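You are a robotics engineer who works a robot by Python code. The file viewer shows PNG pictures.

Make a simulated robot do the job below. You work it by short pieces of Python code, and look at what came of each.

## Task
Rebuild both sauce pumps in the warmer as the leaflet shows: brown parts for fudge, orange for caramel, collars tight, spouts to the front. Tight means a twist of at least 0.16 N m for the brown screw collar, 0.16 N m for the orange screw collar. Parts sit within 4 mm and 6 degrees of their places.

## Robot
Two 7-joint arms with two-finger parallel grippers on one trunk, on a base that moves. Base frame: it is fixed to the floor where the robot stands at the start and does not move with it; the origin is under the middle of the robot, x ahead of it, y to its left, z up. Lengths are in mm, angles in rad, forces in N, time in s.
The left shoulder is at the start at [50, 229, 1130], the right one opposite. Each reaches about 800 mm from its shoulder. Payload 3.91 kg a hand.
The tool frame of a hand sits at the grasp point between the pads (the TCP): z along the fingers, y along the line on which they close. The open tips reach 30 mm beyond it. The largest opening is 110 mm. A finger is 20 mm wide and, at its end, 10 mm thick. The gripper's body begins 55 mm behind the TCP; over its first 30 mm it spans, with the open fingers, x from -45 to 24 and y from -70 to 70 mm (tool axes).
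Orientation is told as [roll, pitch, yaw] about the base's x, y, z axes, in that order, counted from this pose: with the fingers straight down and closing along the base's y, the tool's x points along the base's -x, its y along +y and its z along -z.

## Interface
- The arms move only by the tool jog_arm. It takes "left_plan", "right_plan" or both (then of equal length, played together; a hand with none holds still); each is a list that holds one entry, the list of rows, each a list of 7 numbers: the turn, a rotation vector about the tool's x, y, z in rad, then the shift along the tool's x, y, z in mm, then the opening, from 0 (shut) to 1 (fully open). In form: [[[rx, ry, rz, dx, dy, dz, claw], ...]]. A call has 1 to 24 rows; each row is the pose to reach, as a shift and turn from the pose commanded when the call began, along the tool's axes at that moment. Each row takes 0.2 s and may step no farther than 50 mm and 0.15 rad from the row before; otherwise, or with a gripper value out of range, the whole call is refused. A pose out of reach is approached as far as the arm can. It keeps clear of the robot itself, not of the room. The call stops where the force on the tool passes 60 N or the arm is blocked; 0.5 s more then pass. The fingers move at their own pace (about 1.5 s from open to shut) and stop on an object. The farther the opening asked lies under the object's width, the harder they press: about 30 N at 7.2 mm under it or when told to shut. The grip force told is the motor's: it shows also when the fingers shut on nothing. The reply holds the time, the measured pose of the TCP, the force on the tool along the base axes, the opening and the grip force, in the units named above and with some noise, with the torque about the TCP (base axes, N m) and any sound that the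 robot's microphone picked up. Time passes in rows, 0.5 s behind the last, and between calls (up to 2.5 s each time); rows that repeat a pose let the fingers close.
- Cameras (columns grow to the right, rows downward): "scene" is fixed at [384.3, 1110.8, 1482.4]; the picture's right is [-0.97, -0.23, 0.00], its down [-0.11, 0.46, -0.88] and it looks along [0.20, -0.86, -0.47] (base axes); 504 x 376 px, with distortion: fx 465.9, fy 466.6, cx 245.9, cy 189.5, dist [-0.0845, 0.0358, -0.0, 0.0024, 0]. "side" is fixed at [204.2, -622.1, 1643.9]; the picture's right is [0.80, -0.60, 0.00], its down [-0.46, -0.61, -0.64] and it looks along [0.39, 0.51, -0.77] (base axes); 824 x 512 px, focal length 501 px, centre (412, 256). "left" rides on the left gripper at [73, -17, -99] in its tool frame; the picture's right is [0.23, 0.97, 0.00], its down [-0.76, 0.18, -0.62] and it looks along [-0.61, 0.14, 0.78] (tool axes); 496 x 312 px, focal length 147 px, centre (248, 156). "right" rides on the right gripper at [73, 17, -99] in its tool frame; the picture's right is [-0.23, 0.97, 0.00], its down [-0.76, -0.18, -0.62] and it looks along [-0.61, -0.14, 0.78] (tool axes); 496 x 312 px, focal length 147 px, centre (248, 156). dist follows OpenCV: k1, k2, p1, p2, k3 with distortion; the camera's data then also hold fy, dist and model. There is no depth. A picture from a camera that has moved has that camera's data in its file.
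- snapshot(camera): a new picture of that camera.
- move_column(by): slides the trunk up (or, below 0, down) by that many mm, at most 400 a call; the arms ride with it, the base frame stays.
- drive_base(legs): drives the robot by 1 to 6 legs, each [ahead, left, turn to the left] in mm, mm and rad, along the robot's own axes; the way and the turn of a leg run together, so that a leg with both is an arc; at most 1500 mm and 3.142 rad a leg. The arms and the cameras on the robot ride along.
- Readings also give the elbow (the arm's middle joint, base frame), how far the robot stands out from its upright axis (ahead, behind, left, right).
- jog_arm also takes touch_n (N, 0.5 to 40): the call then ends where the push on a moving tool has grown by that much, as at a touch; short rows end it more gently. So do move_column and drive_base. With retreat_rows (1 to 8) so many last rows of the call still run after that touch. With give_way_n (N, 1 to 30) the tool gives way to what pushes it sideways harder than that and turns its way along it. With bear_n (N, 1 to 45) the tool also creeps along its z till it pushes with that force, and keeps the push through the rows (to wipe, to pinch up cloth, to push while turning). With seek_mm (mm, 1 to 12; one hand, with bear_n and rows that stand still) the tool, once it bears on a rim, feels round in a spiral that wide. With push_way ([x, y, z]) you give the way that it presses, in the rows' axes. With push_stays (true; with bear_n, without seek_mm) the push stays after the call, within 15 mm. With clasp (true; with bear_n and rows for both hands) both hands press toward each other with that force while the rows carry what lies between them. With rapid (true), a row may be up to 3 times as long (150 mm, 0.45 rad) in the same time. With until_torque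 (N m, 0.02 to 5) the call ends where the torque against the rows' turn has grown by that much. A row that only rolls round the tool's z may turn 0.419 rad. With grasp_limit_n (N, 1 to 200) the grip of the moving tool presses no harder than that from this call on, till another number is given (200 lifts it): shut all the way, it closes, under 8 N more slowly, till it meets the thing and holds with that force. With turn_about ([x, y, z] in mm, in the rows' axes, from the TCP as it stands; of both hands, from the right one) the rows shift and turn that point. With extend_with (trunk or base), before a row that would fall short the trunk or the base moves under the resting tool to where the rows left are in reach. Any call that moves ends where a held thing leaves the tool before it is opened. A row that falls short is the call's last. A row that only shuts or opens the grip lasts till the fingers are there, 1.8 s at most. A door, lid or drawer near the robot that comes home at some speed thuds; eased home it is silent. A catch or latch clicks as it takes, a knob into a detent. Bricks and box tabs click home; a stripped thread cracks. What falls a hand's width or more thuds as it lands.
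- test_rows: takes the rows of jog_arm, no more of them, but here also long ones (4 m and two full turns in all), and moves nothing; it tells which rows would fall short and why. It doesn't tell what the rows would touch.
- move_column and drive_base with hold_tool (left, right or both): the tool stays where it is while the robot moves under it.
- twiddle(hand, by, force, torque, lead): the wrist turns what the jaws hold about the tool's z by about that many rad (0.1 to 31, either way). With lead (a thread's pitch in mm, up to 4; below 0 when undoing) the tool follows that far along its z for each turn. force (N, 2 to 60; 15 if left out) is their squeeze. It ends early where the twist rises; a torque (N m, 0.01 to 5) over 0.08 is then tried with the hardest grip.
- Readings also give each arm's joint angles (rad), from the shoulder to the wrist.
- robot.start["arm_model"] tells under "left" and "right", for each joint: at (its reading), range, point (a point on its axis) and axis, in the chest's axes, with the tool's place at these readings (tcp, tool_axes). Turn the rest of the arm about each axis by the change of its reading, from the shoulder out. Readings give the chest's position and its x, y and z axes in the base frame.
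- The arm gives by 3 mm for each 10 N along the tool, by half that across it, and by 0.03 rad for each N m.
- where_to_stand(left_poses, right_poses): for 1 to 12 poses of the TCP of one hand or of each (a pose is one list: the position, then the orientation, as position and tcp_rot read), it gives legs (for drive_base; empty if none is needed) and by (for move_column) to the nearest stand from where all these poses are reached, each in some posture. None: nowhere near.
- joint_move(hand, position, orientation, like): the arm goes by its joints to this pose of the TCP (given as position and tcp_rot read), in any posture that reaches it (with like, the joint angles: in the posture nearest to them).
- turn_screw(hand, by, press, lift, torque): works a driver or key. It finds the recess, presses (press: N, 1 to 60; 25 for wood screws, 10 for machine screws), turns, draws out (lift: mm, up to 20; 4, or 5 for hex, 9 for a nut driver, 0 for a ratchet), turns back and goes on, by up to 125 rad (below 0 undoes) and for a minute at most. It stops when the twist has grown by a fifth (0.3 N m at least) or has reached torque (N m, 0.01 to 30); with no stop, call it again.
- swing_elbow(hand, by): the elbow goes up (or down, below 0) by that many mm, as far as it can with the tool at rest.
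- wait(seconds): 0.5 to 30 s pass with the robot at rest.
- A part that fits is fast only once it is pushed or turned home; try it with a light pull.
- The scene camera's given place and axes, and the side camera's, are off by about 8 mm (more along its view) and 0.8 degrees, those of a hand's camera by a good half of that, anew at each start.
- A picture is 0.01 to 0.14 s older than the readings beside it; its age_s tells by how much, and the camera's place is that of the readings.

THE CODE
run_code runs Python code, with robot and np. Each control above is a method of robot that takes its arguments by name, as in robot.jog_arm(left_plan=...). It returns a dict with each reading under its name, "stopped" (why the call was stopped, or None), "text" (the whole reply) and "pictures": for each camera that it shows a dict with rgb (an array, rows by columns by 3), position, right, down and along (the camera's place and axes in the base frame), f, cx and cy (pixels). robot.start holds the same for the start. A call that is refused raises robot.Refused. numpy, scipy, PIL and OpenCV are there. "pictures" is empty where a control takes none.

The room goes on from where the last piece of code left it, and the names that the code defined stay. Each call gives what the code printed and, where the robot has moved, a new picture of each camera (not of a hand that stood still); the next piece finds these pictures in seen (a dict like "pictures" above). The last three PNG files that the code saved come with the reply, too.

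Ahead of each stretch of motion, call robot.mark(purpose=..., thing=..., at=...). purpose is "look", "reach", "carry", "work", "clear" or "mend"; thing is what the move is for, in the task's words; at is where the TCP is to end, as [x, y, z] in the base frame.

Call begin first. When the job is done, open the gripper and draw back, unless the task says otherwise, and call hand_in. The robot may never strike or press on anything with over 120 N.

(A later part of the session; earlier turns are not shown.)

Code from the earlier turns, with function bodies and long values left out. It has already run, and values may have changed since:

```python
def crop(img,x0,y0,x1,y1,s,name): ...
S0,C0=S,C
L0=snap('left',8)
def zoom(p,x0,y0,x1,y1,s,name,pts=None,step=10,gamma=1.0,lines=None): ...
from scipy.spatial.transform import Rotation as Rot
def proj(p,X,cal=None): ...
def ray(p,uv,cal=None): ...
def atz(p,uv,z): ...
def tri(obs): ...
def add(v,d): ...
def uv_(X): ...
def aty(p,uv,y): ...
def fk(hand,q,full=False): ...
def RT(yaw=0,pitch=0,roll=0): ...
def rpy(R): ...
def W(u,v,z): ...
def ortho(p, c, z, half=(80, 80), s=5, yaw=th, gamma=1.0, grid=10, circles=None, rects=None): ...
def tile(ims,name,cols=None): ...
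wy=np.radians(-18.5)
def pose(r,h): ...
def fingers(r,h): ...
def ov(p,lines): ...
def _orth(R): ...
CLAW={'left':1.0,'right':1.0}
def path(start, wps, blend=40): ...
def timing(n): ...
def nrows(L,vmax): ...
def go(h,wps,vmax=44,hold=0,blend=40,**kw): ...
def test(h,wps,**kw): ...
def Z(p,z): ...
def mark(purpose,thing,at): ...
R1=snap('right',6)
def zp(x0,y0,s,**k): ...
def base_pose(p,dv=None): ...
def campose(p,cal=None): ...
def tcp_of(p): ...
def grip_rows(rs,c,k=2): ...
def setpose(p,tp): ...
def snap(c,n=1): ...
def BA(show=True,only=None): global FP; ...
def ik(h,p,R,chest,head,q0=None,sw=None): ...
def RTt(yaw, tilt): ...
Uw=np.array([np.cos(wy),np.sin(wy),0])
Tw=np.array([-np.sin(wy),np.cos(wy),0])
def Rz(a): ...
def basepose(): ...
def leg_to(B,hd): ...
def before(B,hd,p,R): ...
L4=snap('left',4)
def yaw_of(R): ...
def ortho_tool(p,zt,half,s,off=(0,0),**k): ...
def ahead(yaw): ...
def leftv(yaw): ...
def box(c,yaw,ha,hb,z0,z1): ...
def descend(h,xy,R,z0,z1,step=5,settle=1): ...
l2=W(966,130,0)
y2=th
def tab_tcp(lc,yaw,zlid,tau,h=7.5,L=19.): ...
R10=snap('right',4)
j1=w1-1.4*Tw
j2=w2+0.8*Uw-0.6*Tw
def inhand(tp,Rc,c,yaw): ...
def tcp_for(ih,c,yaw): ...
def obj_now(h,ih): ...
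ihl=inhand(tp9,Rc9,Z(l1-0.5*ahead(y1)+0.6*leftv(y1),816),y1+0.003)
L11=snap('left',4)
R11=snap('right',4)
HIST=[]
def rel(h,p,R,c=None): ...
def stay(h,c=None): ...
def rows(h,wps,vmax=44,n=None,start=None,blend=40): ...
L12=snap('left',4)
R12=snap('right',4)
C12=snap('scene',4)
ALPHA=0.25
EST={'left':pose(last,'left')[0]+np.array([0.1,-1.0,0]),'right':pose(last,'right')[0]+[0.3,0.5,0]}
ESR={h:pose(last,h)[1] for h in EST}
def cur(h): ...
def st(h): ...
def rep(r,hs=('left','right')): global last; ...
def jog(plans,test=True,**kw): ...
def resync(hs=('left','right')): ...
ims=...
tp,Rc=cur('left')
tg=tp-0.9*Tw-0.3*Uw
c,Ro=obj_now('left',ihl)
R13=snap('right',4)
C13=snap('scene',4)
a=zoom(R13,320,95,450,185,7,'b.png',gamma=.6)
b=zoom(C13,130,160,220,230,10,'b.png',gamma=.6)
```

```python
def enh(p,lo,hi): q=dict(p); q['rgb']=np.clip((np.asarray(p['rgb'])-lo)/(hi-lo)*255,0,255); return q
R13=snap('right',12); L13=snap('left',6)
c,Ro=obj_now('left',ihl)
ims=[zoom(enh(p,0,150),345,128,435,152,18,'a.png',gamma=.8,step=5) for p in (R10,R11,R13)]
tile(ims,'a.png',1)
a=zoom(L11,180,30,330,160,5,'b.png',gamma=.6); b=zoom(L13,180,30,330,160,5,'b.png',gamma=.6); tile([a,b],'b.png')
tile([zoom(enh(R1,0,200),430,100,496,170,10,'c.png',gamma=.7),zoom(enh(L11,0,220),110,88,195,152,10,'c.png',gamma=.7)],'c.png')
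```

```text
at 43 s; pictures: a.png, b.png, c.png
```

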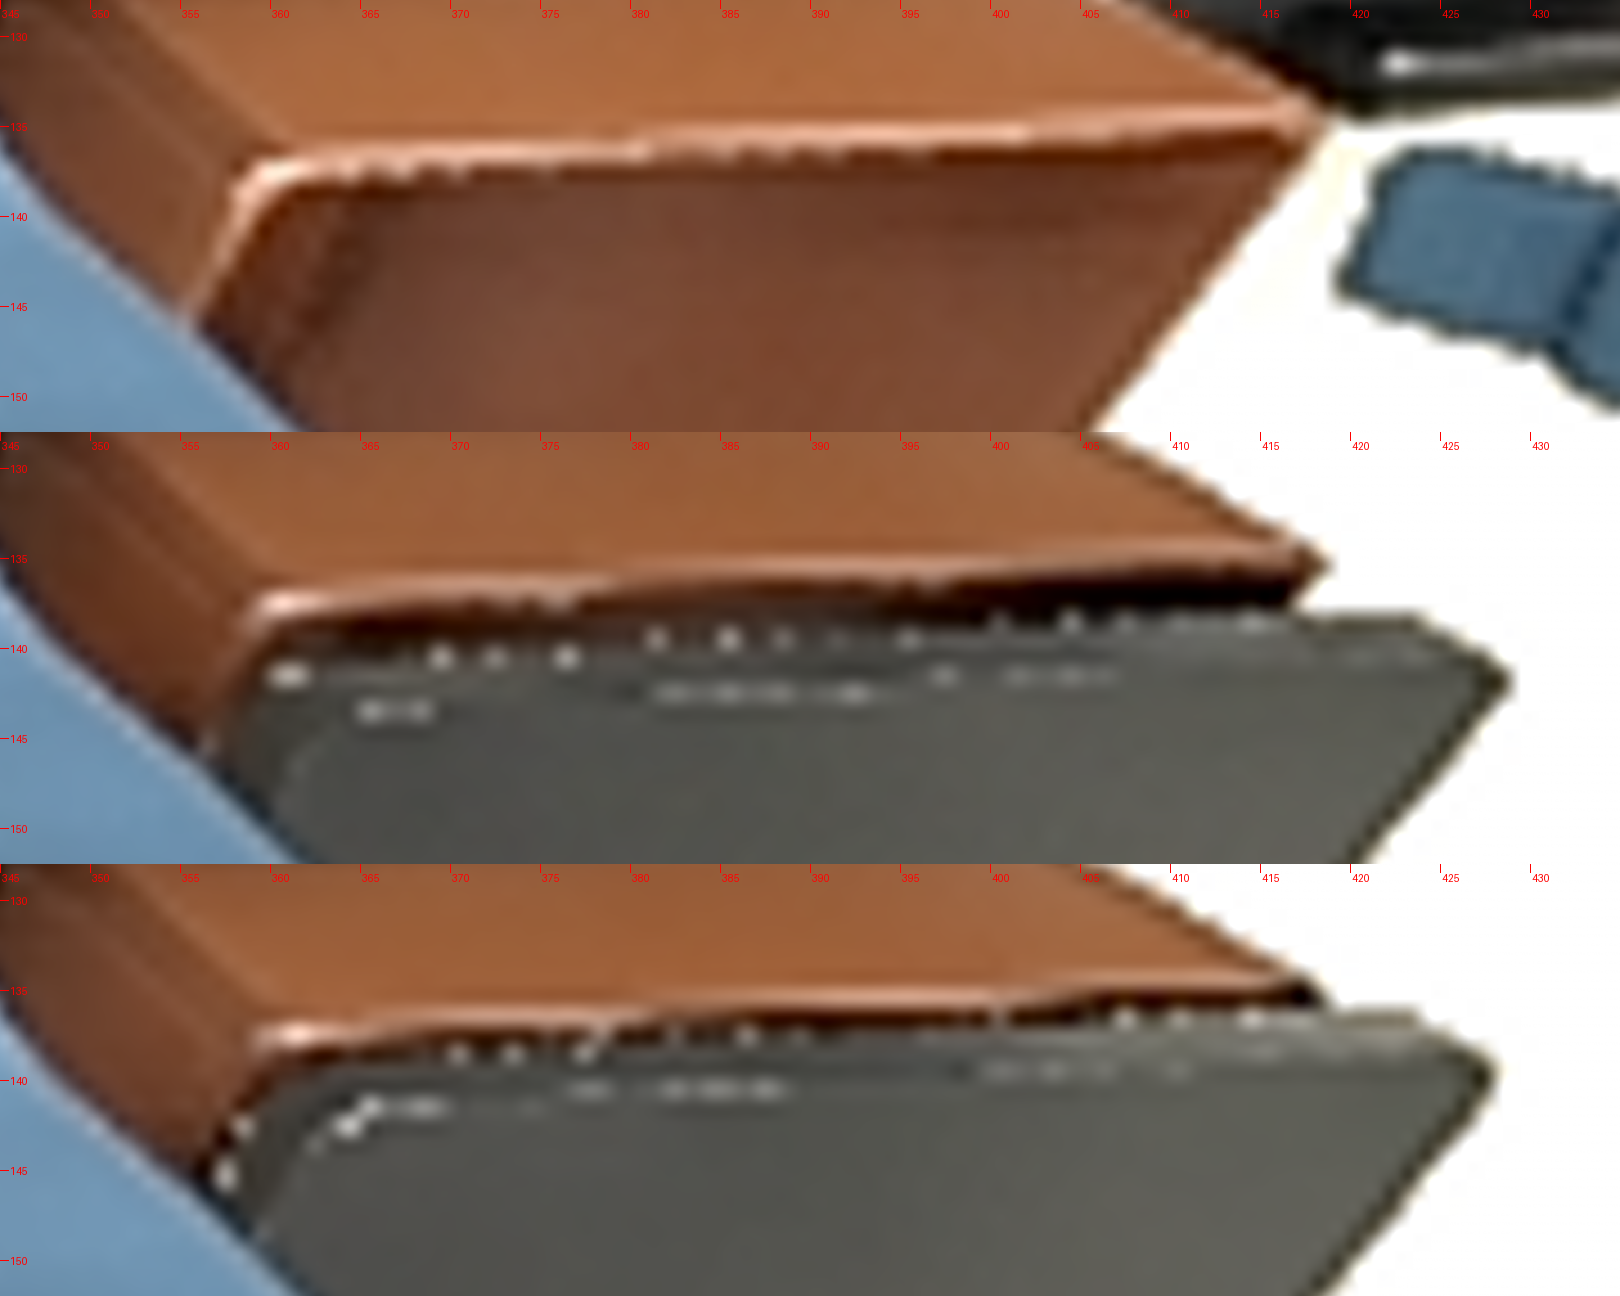

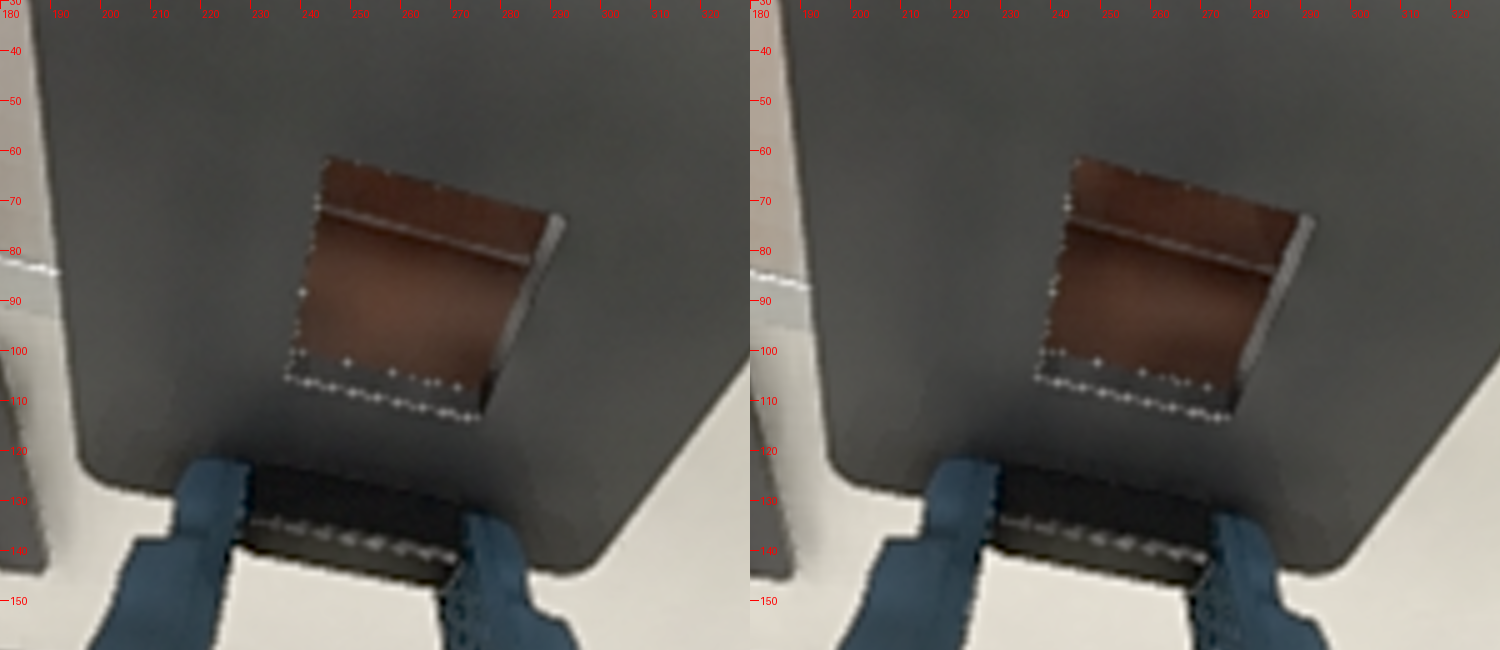

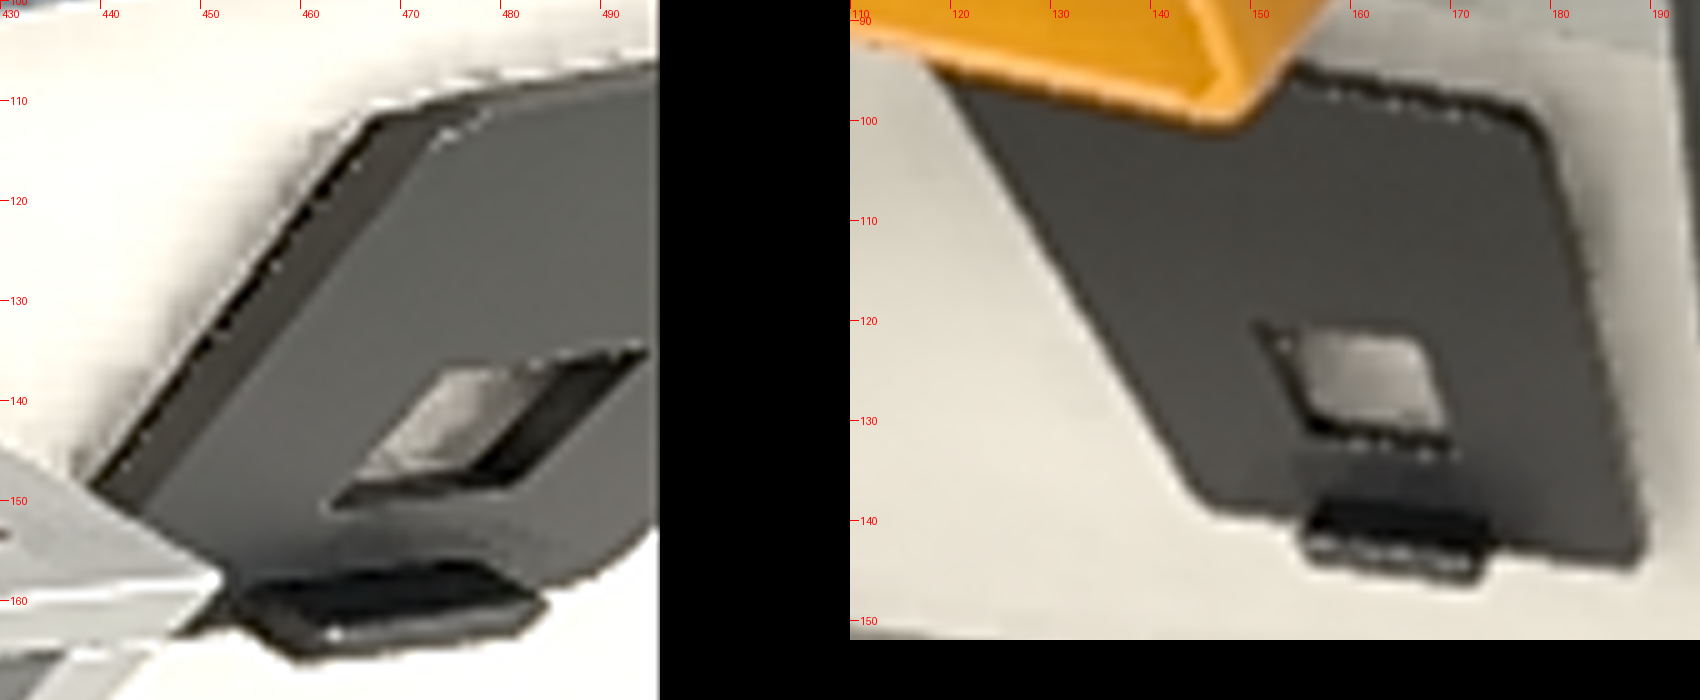

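```python
def feel(h,n=3):
    global last
    F=[];M=[]
    for i in range(n):
        r=robot.wait(seconds=0.5); last=r; F.append(r.get(h+'_mean force') or r[h+'_wrist_force']); M.append(r[h+'_moment'])
    print('F',np.round(np.mean(F,0),2).tolist(),'M',np.round(np.mean(M,0),3).tolist(),M,pose(r,h)[0]); return np.mean(F,0),np.mean(M,0)
tp,Rc=cur('left')
r=jog({'left':[rel('left',tp-[0,0,1.2],Rc),rel('left',tp-[0,0,2.5],Rc),rel('left',tp-[0,0,2.5],Rc),rel('left',tp-[0,0,2.5],Rc)]})
F,M=feel('left',2)
```

```text
t 43.6 stopped: None
left read [881.7  82.3 962.2] rpy [-0.1, -15.2, -19.0] F [-0.1, 1.9, 6.1] Fm [-0.1, 2.25, 5.66] M [-0.07, 0.04, -0.12] w 39.4 g 29.9 
   q [1.566, 0.223, -1.508, 1.136, -1.754, 1.408, -2.513] elbow [644.8, 331.1, 1130.9]
left joints allow a turn about the tool's z of: [0.349, -5.585] | robot x, y, heading: [278.5, 64.6, -0.042] | chest position: [276.7, 65.7, 1131.1]
   est left [881.3  81.4 959.8] read-cmd [0.4 0.9 2.4] [-2.  -1.4 -3.9]
F [-0.38, 2.48, 5.24] M [-0.075, 0.01, -0.155] [[-0.06, 0.01, -0.15], [-0.09, 0.01, -0.16]] [881.2  82.3 963. ]
at 45 s; pictures: scene, side
```

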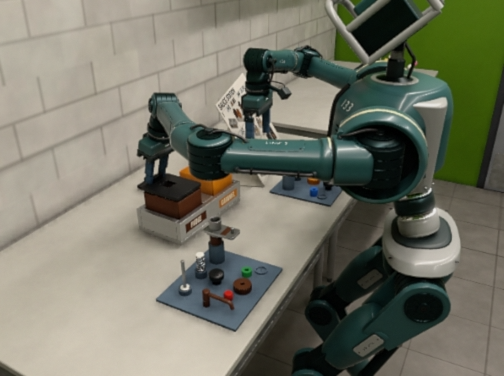

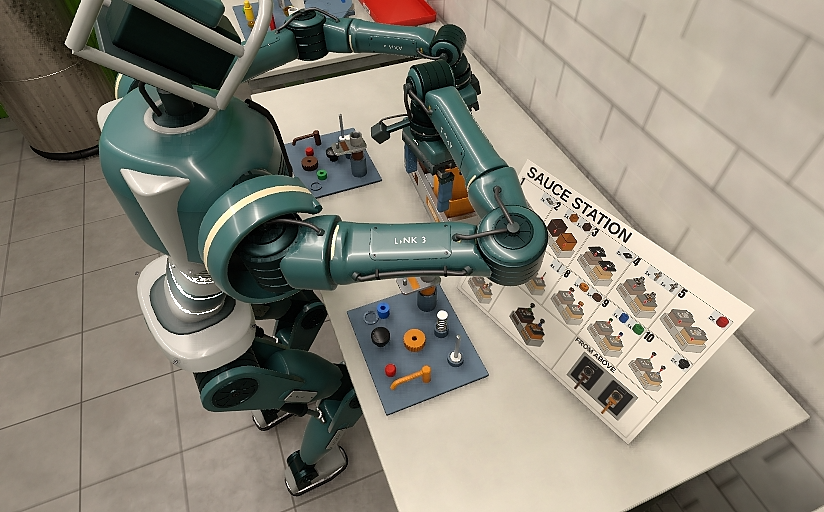

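```python
tp,Rc=cur('left'); tg=tp-1.4*Uw+1.2*Tw
r=jog({'left':[rel('left',Z(tp,964),Rc)]+descend('left',tg,Rc,964,948,step=2,settle=0)},touch_n=5)
c,Ro=obj_now('left',ihl); print('lid',c,(c-j1)@Uw,(c-j1)@Tw,np.degrees(Rot.from_matrix(Ro).as_euler('xyz')))
L14=snap('left',4); R14=snap('right',4); C14=snap('scene',4)
a=zoom(R14,320,95,450,185,7,'b.png',gamma=.6); b=zoom(C14,130,160,220,230,10,'b.png',gamma=.6); tile([a,b],'b.png')
```

```text
t 46.9 stopped: stopped in row 9 (left hand): the force on the tool changed by as much as was asked; the commanded pose now lies on the row's line, as far along as the tool got
left read [880.1  82.5 956.1] rpy [-0.1, -14.7, -18.5] F [0.2, 0.7, 0.6] Fm None M [-0.02, -0.07, 0.02] w 39.4 g 30.0 
   q [1.559, 0.227, -1.513, 1.141, -1.754, 1.408, -2.506] elbow [643.5, 332.1, 1130.3]
left joints allow a turn about the tool's z of: [0.349, -5.585] | robot x, y, heading: [278.5, 64.6, -0.042] | chest position: [277.1, 65.5, 1130.9]
   est left [880.4  83.  956.1] read-cmd [-0.3 -0.5  0. ] [0.5 6.1 4.1]
lid [833.   98.5 926.4] -1.2469264229106827 0.944483851105327 [  0.1  -0.1 -18.5]
at 47 s; pictures: scene, left, side, b.png
```

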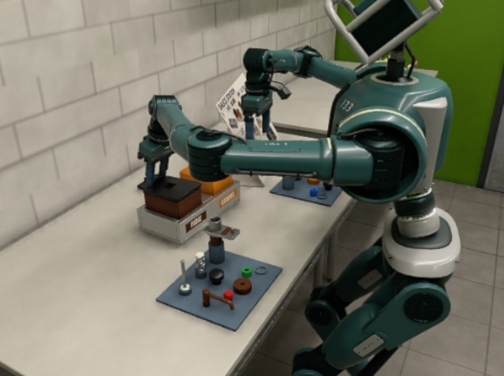

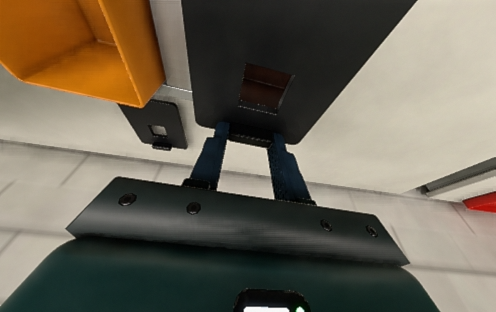

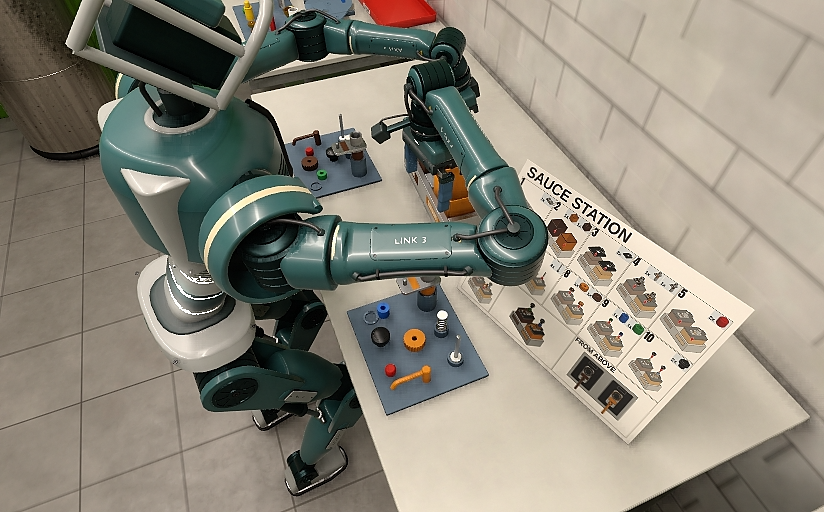

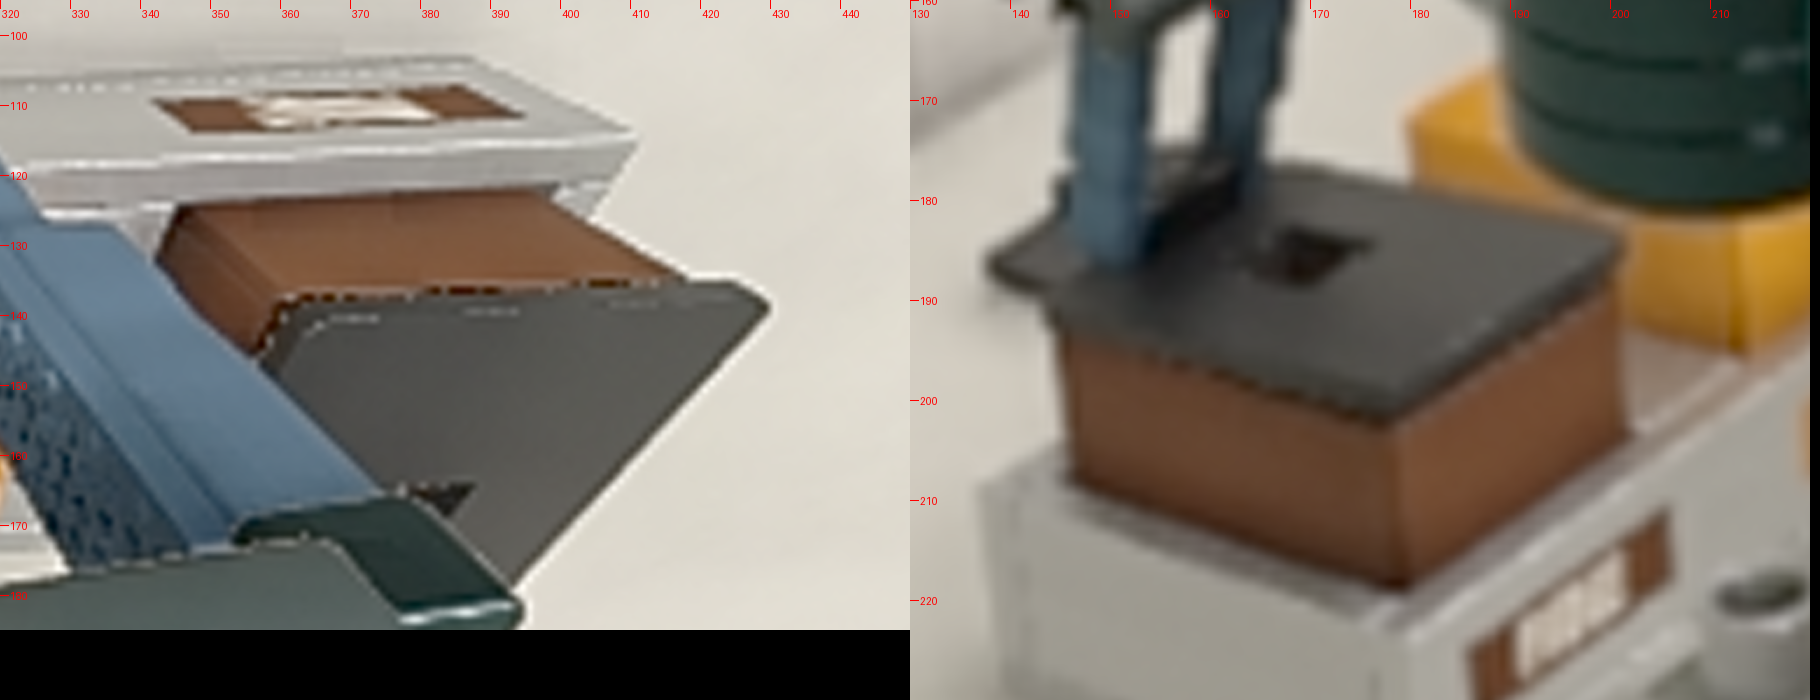

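```python
tp,Rc=cur('left'); tg=tp+2.0*Uw+[0,0,0.3]
mark('work','lid for fudge',tg)
r=jog({'left':[rel('left',(tp+tg)/2,Rc),rel('left',tg,Rc),rel('left',tg,Rc),rel('left',tg,Rc)]})
r=jog({'left':[stay('left',0.5)]})
L15=snap('left',4); R15=snap('right',4); C15=snap('scene',4)
a=zoom(R15,320,95,450,185,7,'b.png',gamma=.6); b=zoom(C15,130,160,220,230,10,'b.png',gamma=.6); tile([a,b],'b.png')
tile([ortho(L15,j1,925,(70,60),6,yaw=wy,gamma=.5,grid=5,rects=[(0,0,61.5,51.5),(12,0,17,17)]),ortho(R15,j1,925,(70,60),6,yaw=wy,gamma=.5,grid=5,rects=[(0,0,61.5,51.5),(12,0,17,17)])],'a.png')
```

```text
t 47.7 stopped: None
left read [880.8  82.6 957.2] rpy [-0.2, -14.6, -18.5] F [-0.1, -0.1, -0.4] Fm [-0.32, -0.04, -0.77] M [-0.02, -0.01, 0.0] w 39.3 g 29.6 
   q [1.559, 0.223, -1.511, 1.129, -1.752, 1.408, -2.515] elbow [645.9, 327.5, 1130.1]
left joints allow a turn about the tool's z of: [0.349, -5.585] | robot x, y, heading: [278.5, 64.6, -0.042] | chest position: [276.2, 65.2, 1130.6]
   est left [882.3  82.4 956.4] read-cmd [-1.5  0.2  0.8] [-0.6  8.7  3.6]
t 48.3 stopped: None
left read [880.8  82.5 957.2] rpy [0.2, -15.1, -18.6] F [0.6, -0.3, 0.0] Fm [0.08, -0.21, -0.48] M [0.0, 0.02, -0.03] w 55.2 g 0.1 
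   q [1.56, 0.227, -1.515, 1.138, -1.759, 1.403, -2.506] elbow [645.9, 327.5, 1130.1]
left joints allow a turn about the tool's z of: [0.349, -5.585] | robot x, y, heading: [278.5, 64.6, -0.042] | chest position: [276.1, 65.1, 1130.6]
   est left [882.3  82.4 956.4] read-cmd [-1.5  0.1  0.8] [ 3.2 -1.1  3.4]
at 48 s; pictures: scene, left, side, b.png, a.png
```

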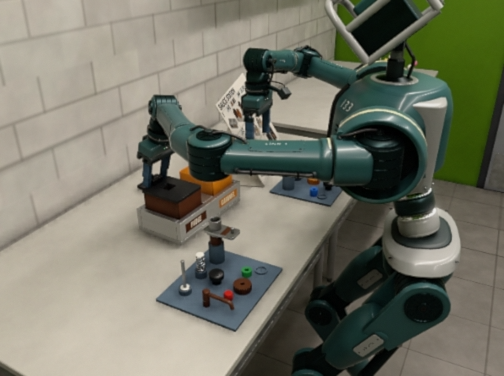

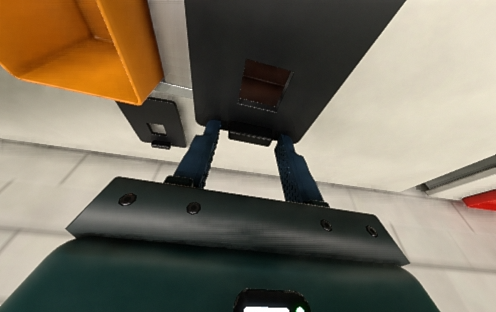

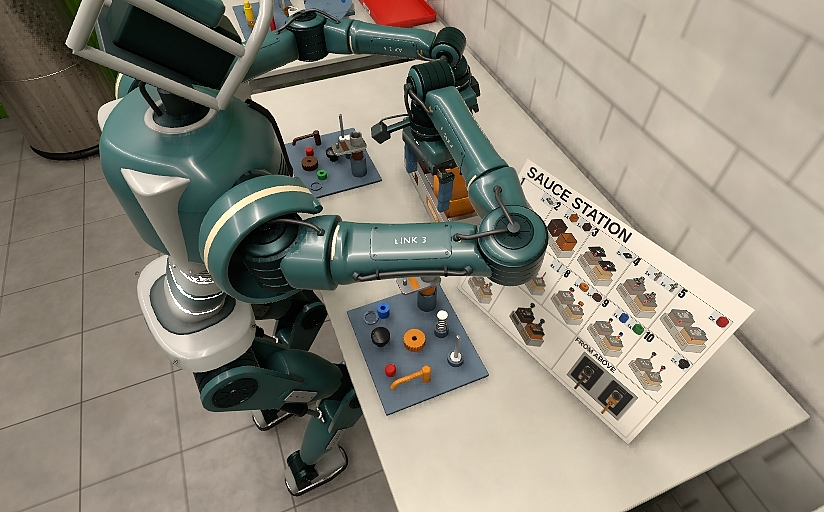

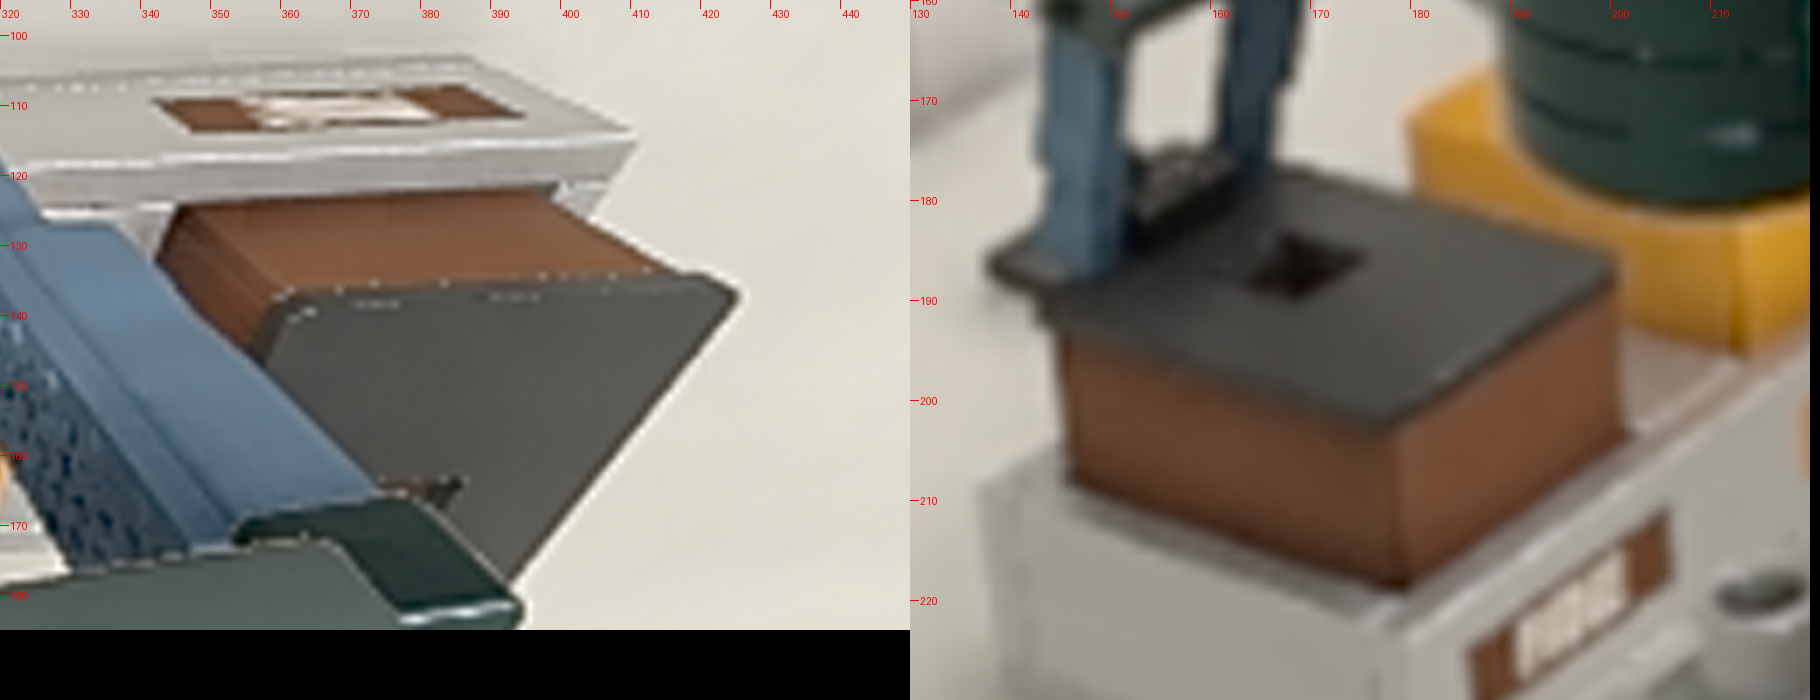

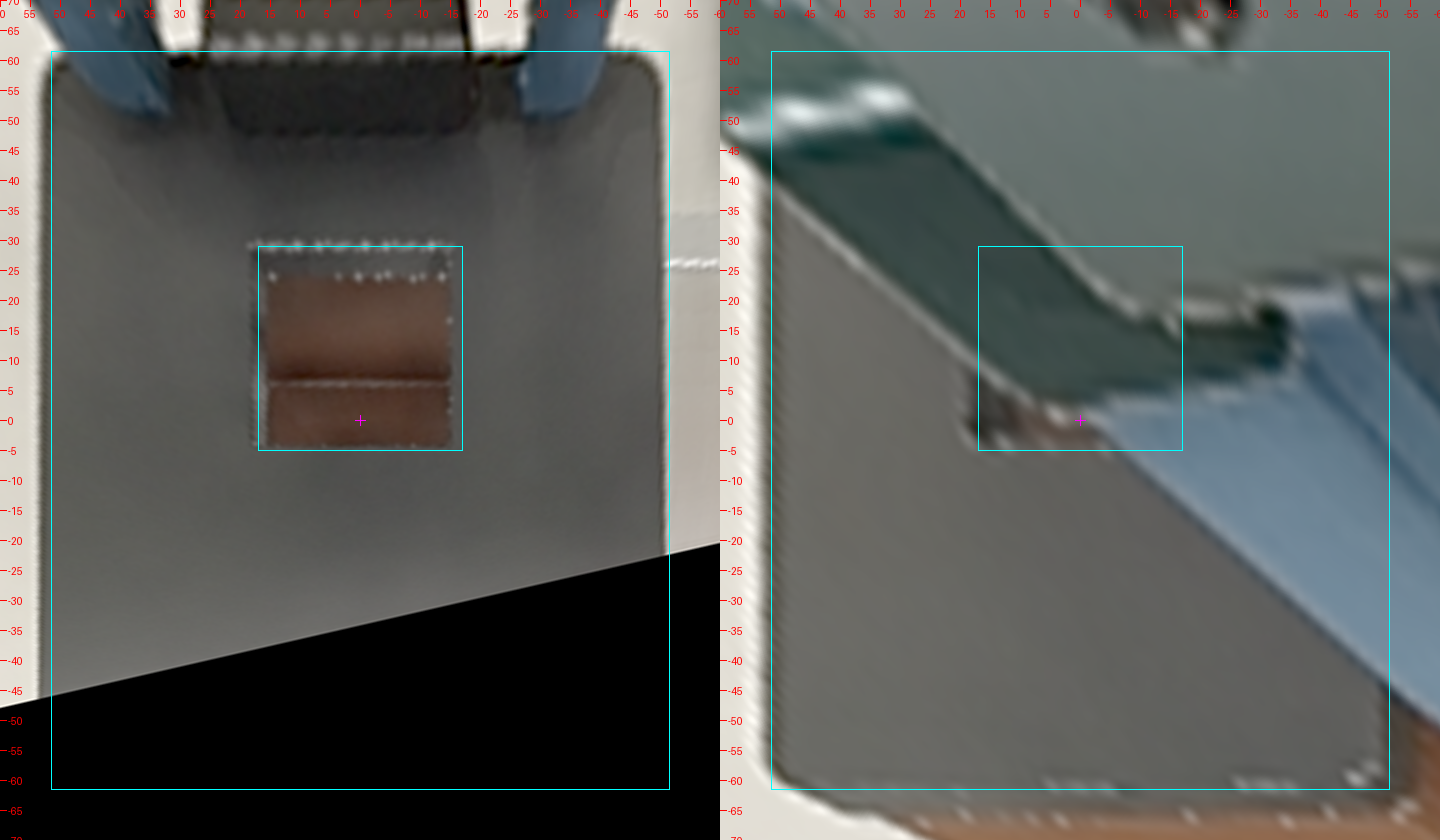

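```python
for uv in [(216,171),(240,185.5),(213,172)]: X=atz(C0,uv,802); print('easel',uv_(X))
for uv in [(683/6,878/6),(497/6,838/6),(545/6,577/6)]: X=atz(L0,uv,802); print('easel',uv_(X))
X=atz(R10,(243,165),802); print(uv_(X))
lid1=Z(j1+0.1*Uw+1.3*Tw,925)
tile([ortho(p,l2,816,(75,62),5,yaw=y2,gamma=.5,rects=[(0,0,61.5,51.5),(12,0,16.5,16.5)]) for p in (L4,L11,L15)],'a.png')
TAU2=np.radians(20); Rl2=RTt(y2,TAU2)
tp,Rc=cur('left')
mark('clear','lid for fudge',W(855,235,1000))
r=go('left',[(Z(tp,1000),Rc,.52,25),(W(855,235,1000),Rl2,.52)],vmax=30)
B2=W(255,100,0); H2=np.radians(-40); print(leg_to(B2,H2))
```

```text
easel [875.  -54.4 802. ]
easel [747.1   5.2 802. ]
easel [880.  -42.8 802. ]
easel [852.5  38.3 802. ]
easel [868.9 -45.  802. ]
easel [702.5  -7.9 802. ]
[863.1  38.8 802. ]
t 50.2 stopped: None
left read [ 885.3    8.5 1002.1] rpy [0.1, -20.1, -15.0] F [1.0, -0.2, -0.9] Fm None M [-0.03, -0.02, 0.01] w 57.1 g 0.1 
   q [1.639, 0.012, -1.506, 0.972, -1.787, 1.405, -2.395] elbow [644.1, 263.4, 1151.5]
left joints allow a turn about the tool's z of: [0.524, -5.76] | robot x, y, heading: [278.5, 64.6, -0.042] | chest position: [276.0, 65.3, 1130.6]
   est left [ 886.3    7.6 1000.5] read-cmd [-1.4  1.3  2.1] [ 0.7 -1.1 -1.6]
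[6.309839774593038, -34.17154259961825, -0.6561317007977318]
at 50 s; pictures: scene, left, side, a.png
```

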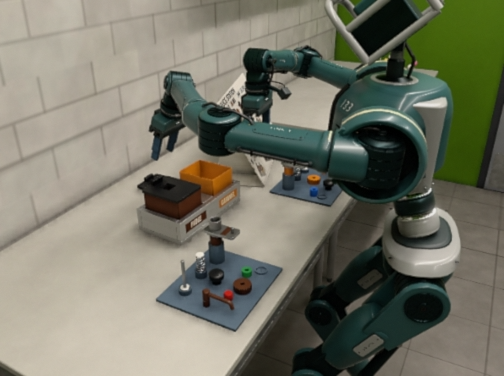

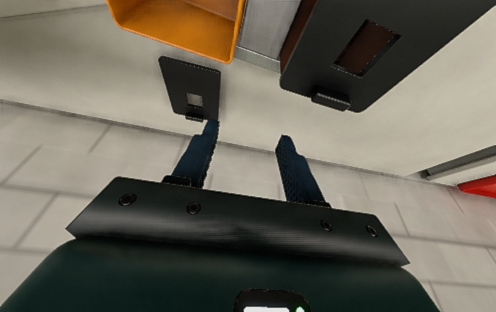

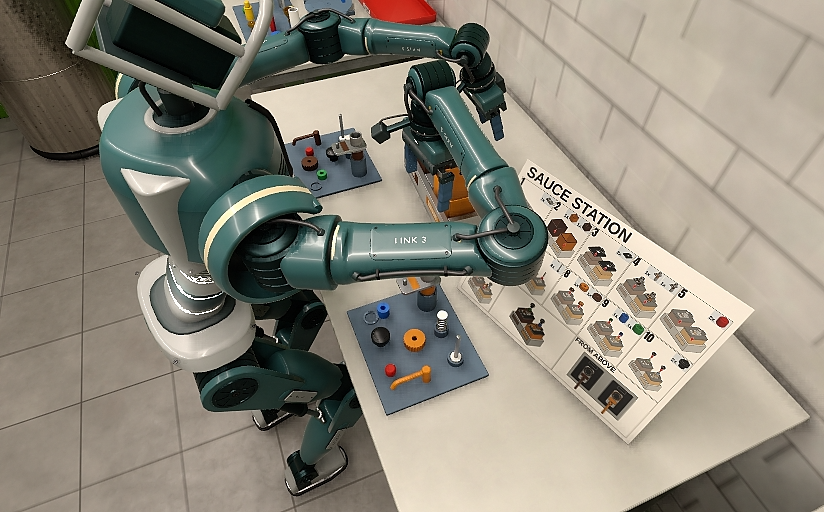

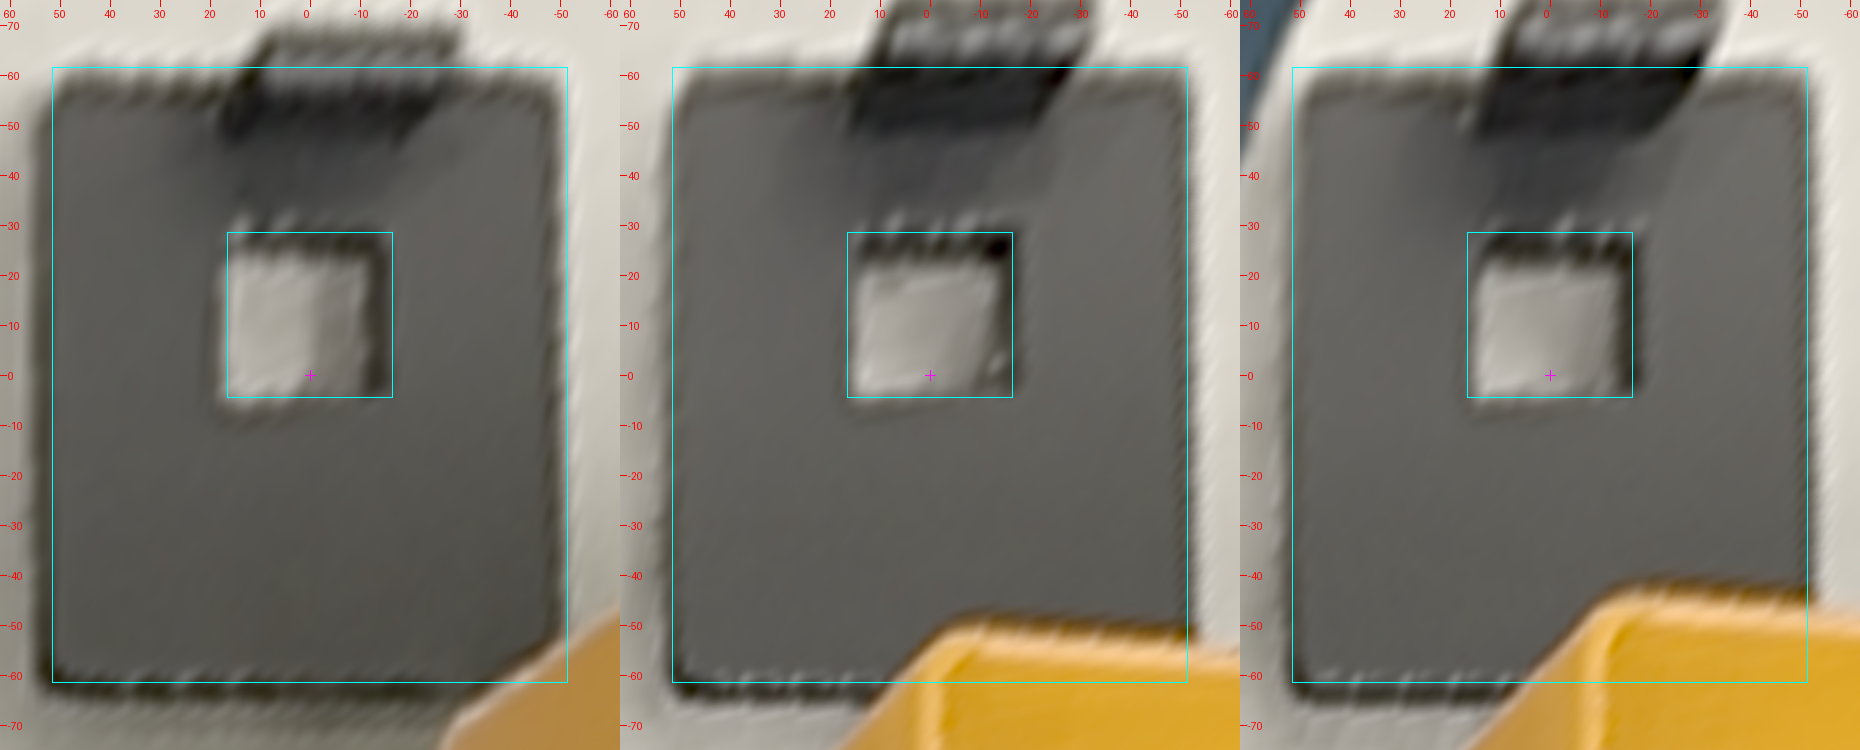

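```python
L16=snap('left',4)
mark('reach','lid for caramel',Z(l2+48*ahead(y2),845))
r=robot.drive_base(legs=[leg_to(B2,H2)],hold_tool='left'); rep(r); resync()
print(uv_(basepose()[0]))
t2=l2-0.5*ahead(y2)+46.5*ahead(y2)
test('left',[(Z(t2,990),Rl2,.52,60),(Z(t2,880),Rl2,.52),(Z(t2,842),Rl2,.52)])
```

```text
t 57.8 stopped: stopped in leg 1: the robot was blocked (the scanner: something stands in the base's way); the commanded pose is now the measured one
left read [ 886.1    9.7 1001.5] rpy [0.1, -20.1, -14.7] F [1.3, -0.1, 0.2] Fm None M [0.01, -0.04, 0.0] w 57.1 g 0.0 
   q [1.637, 1.011, -1.501, 1.751, -1.82, 1.52, -2.08] elbow [732.0, 311.1, 1146.2]
right read [ 506.9 -281.5 1033.6] rpy [-0.2, 0.6, -40.0] F [-1.1, 0.4, 0.3] Fm None M [0.0, 0.0, -0.02] w 109.9 g 0.1 
   q [1.684, 0.73, -1.381, 2.07, -1.356, 1.766, -1.656] elbow [284.6, -478.7, 1161.3]
robot x, y, heading: [273.6, 33.6, -0.591] | chest position: [273.6, 36.1, 1130.4] | stops so far: 1
[255.8 102.8   0. ]
11 every row is in reach
at 58 s; pictures: scene, right, side
```

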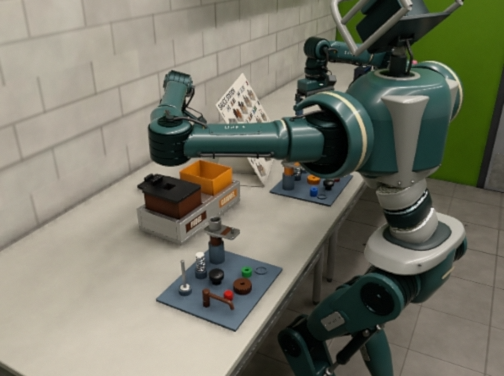

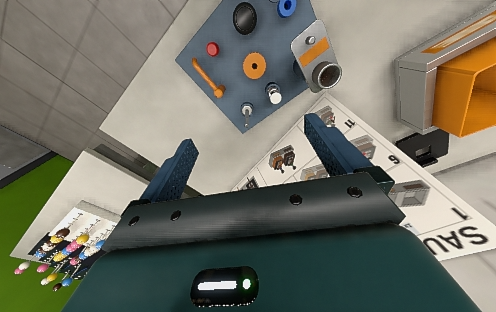

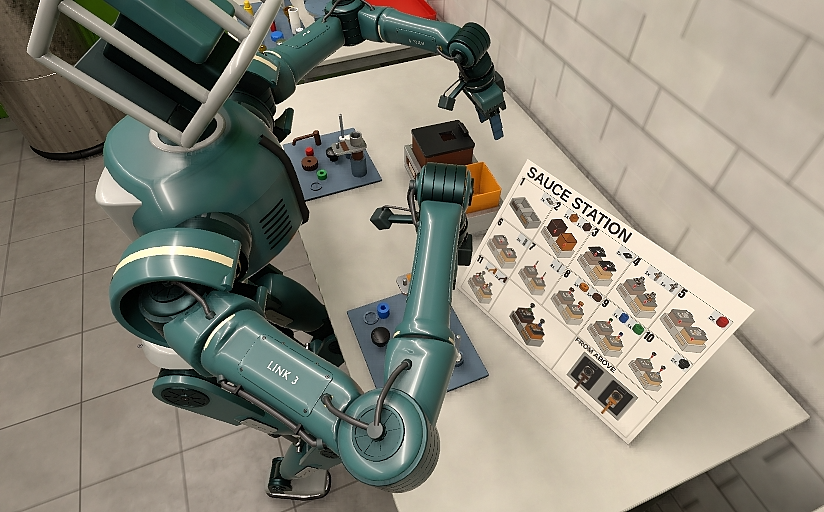

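```python
R17=snap('right',6)
TAU2=np.radians(24); Rl2=RTt(y2,TAU2); t2=l2-0.5*ahead(y2)+44.5*ahead(y2)
r=go('left',[(Z(t2,985),Rl2,.52,70),(Z(t2,880),Rl2,.52)],vmax=36,hold=1)
L17=snap('left',4)
tile([ortho(L17,l2,816,(70,60),6,yaw=y2,gamma=.5,grid=5,rects=[(0,0,61.5,51.5),(12.2,0,16.5,16.5)]),ortho(L16,j2,917,(70,60),6,yaw=wy,grid=5,rects=[(0,0,60,50)])],'a.png')
```

```text
t 60.4 stopped: None
left read [1010.4 -135.5  880.6] rpy [0.1, -24.2, -15.0] F [0.2, -0.1, -0.1] Fm None M [-0.01, -0.02, 0.03] w 57.1 g 0.2 
   q [1.431, 0.342, -1.539, 0.665, -1.916, 1.131, -2.419] elbow [733.9, 108.1, 1085.7]
left joints allow a turn about the tool's z of: [0.524, -5.585] | robot x, y, heading: [273.6, 33.7, -0.591] | chest position: [273.6, 36.2, 1130.4] | stops so far: 1
   est left [1009.7 -134.4  880.1] read-cmd [ 0.9 -1.4  0.6] [ 1.  -3.5 -1.1]
at 60 s; pictures: scene, left, side, a.png
```

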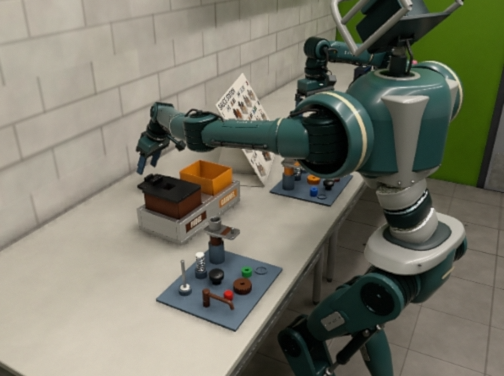

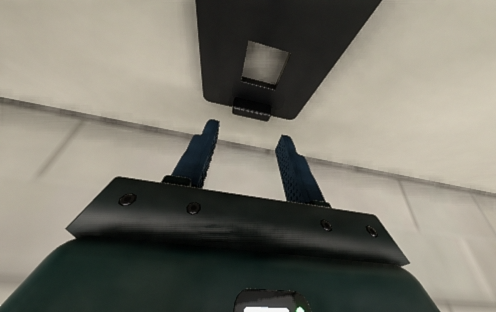

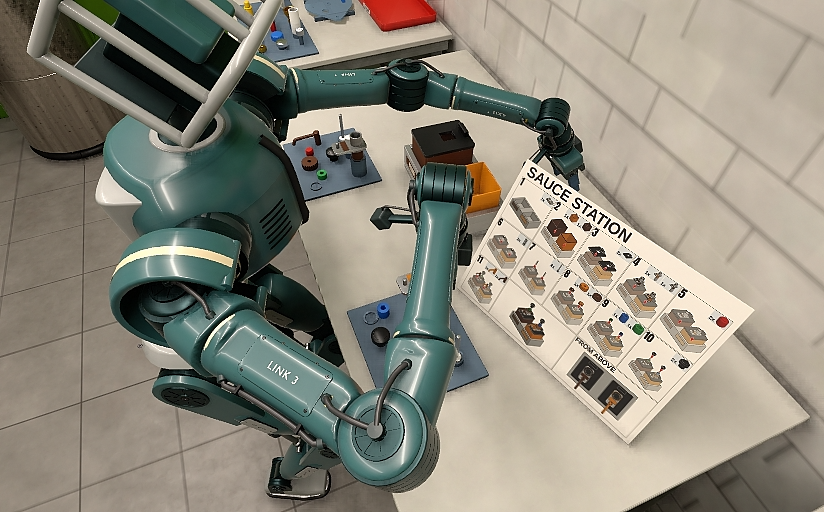

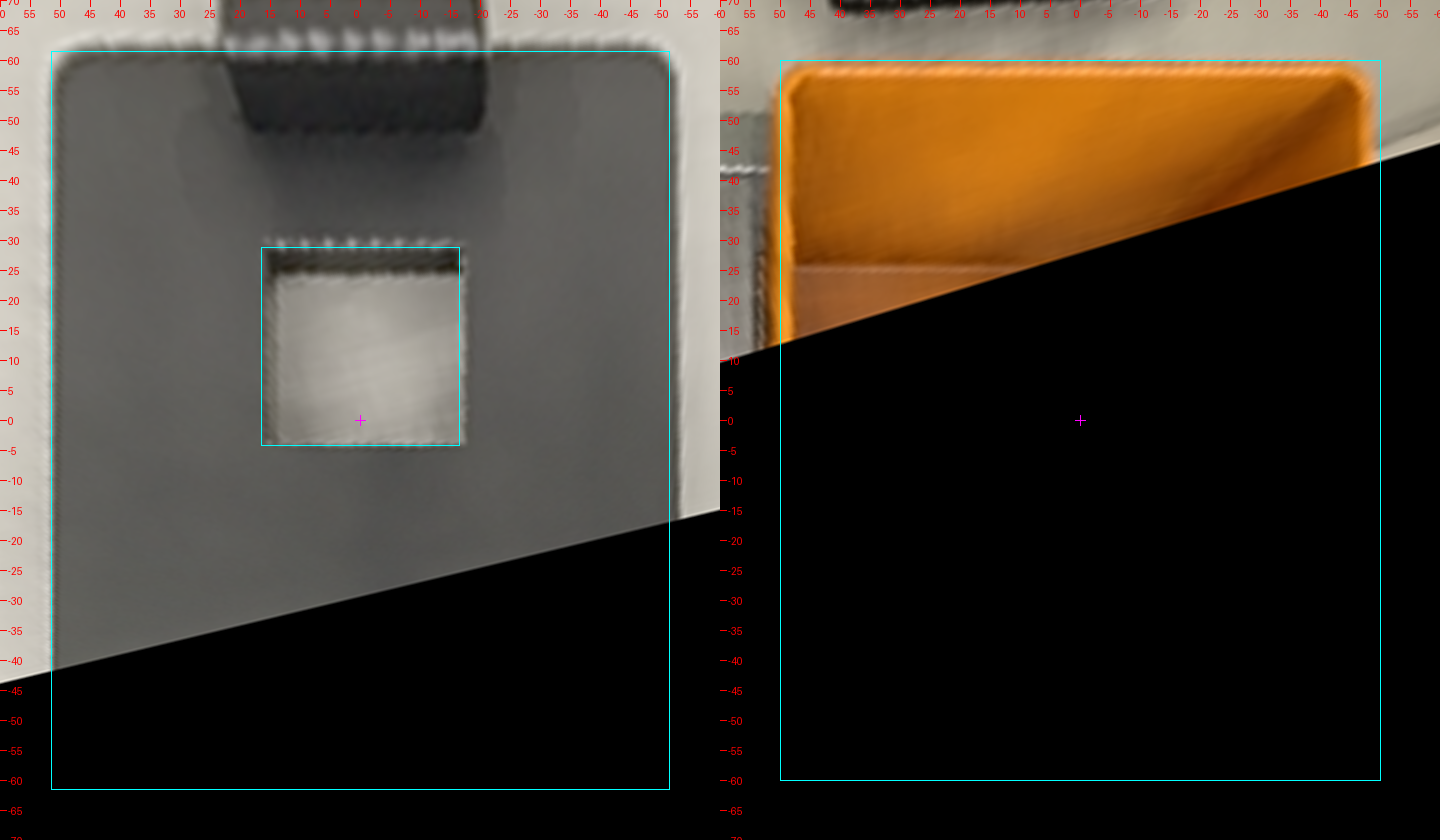

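```python
l2=l2+0.5*ahead(y2)-0.8*leftv(y2); t2=l2+44.3*ahead(y2)
rs=rows('left',[(Z(t2,846.3),Rl2,.52)],vmax=12); rs+=[rs[-1]]
r=jog({'left':rs})
if abs(r['left_wrist_force'][2])<4:
    r=jog({'left':[stay('left',0.25)]})
L18=snap('left',4); tp18,Rc18=cur('left')
tile([ortho(L18,l2,816,(70,60),7,yaw=y2,gamma=.5,grid=5,rects=[(0,0,61.5,51.5),(12.2,0,16.5,16.5)])],'a.png')
```

```text
t 61.7 stopped: None
left read [1010.5 -133.1  846.1] rpy [0.1, -24.0, -15.1] F [0.4, -0.6, 0.1] Fm None M [0.0, -0.01, 0.04] w 57.1 g 0.0 
   q [1.377, 0.307, -1.546, 0.593, -1.918, 1.066, -2.438] elbow [730.1, 100.5, 1071.4]
left joints allow a turn about the tool's z of: [0.524, -5.585] | robot x, y, heading: [273.6, 33.7, -0.591] | chest position: [273.6, 36.2, 1130.4] | stops so far: 1
   est left [1010.2 -134.6  846.2] read-cmd [ 0.5  2.  -0.2] [ 0.9 -0.4 -2.5]
t 62.4 stopped: None
left read [1010.5 -133.2  846. ] rpy [0.1, -24.2, -15.0] F [0.3, 0.6, 0.0] Fm [-0.06, -0.11, 0.2] M [-0.03, 0.0, -0.02] w 39.5 g 29.9 
   q [1.377, 0.309, -1.545, 0.593, -1.918, 1.066, -2.438] elbow [732.8, 98.6, 1072.9]
left joints allow a turn about the tool's z of: [0.524, -5.585] | robot x, y, heading: [273.6, 33.7, -0.591] | chest position: [273.6, 36.2, 1130.4] | stops so far: 1
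   est left [1010.2 -134.6  846.2] read-cmd [ 0.3  1.4 -0.2] [ 0.7 -3.4  0.5]
at 62 s; pictures: scene, left, side, a.png
```

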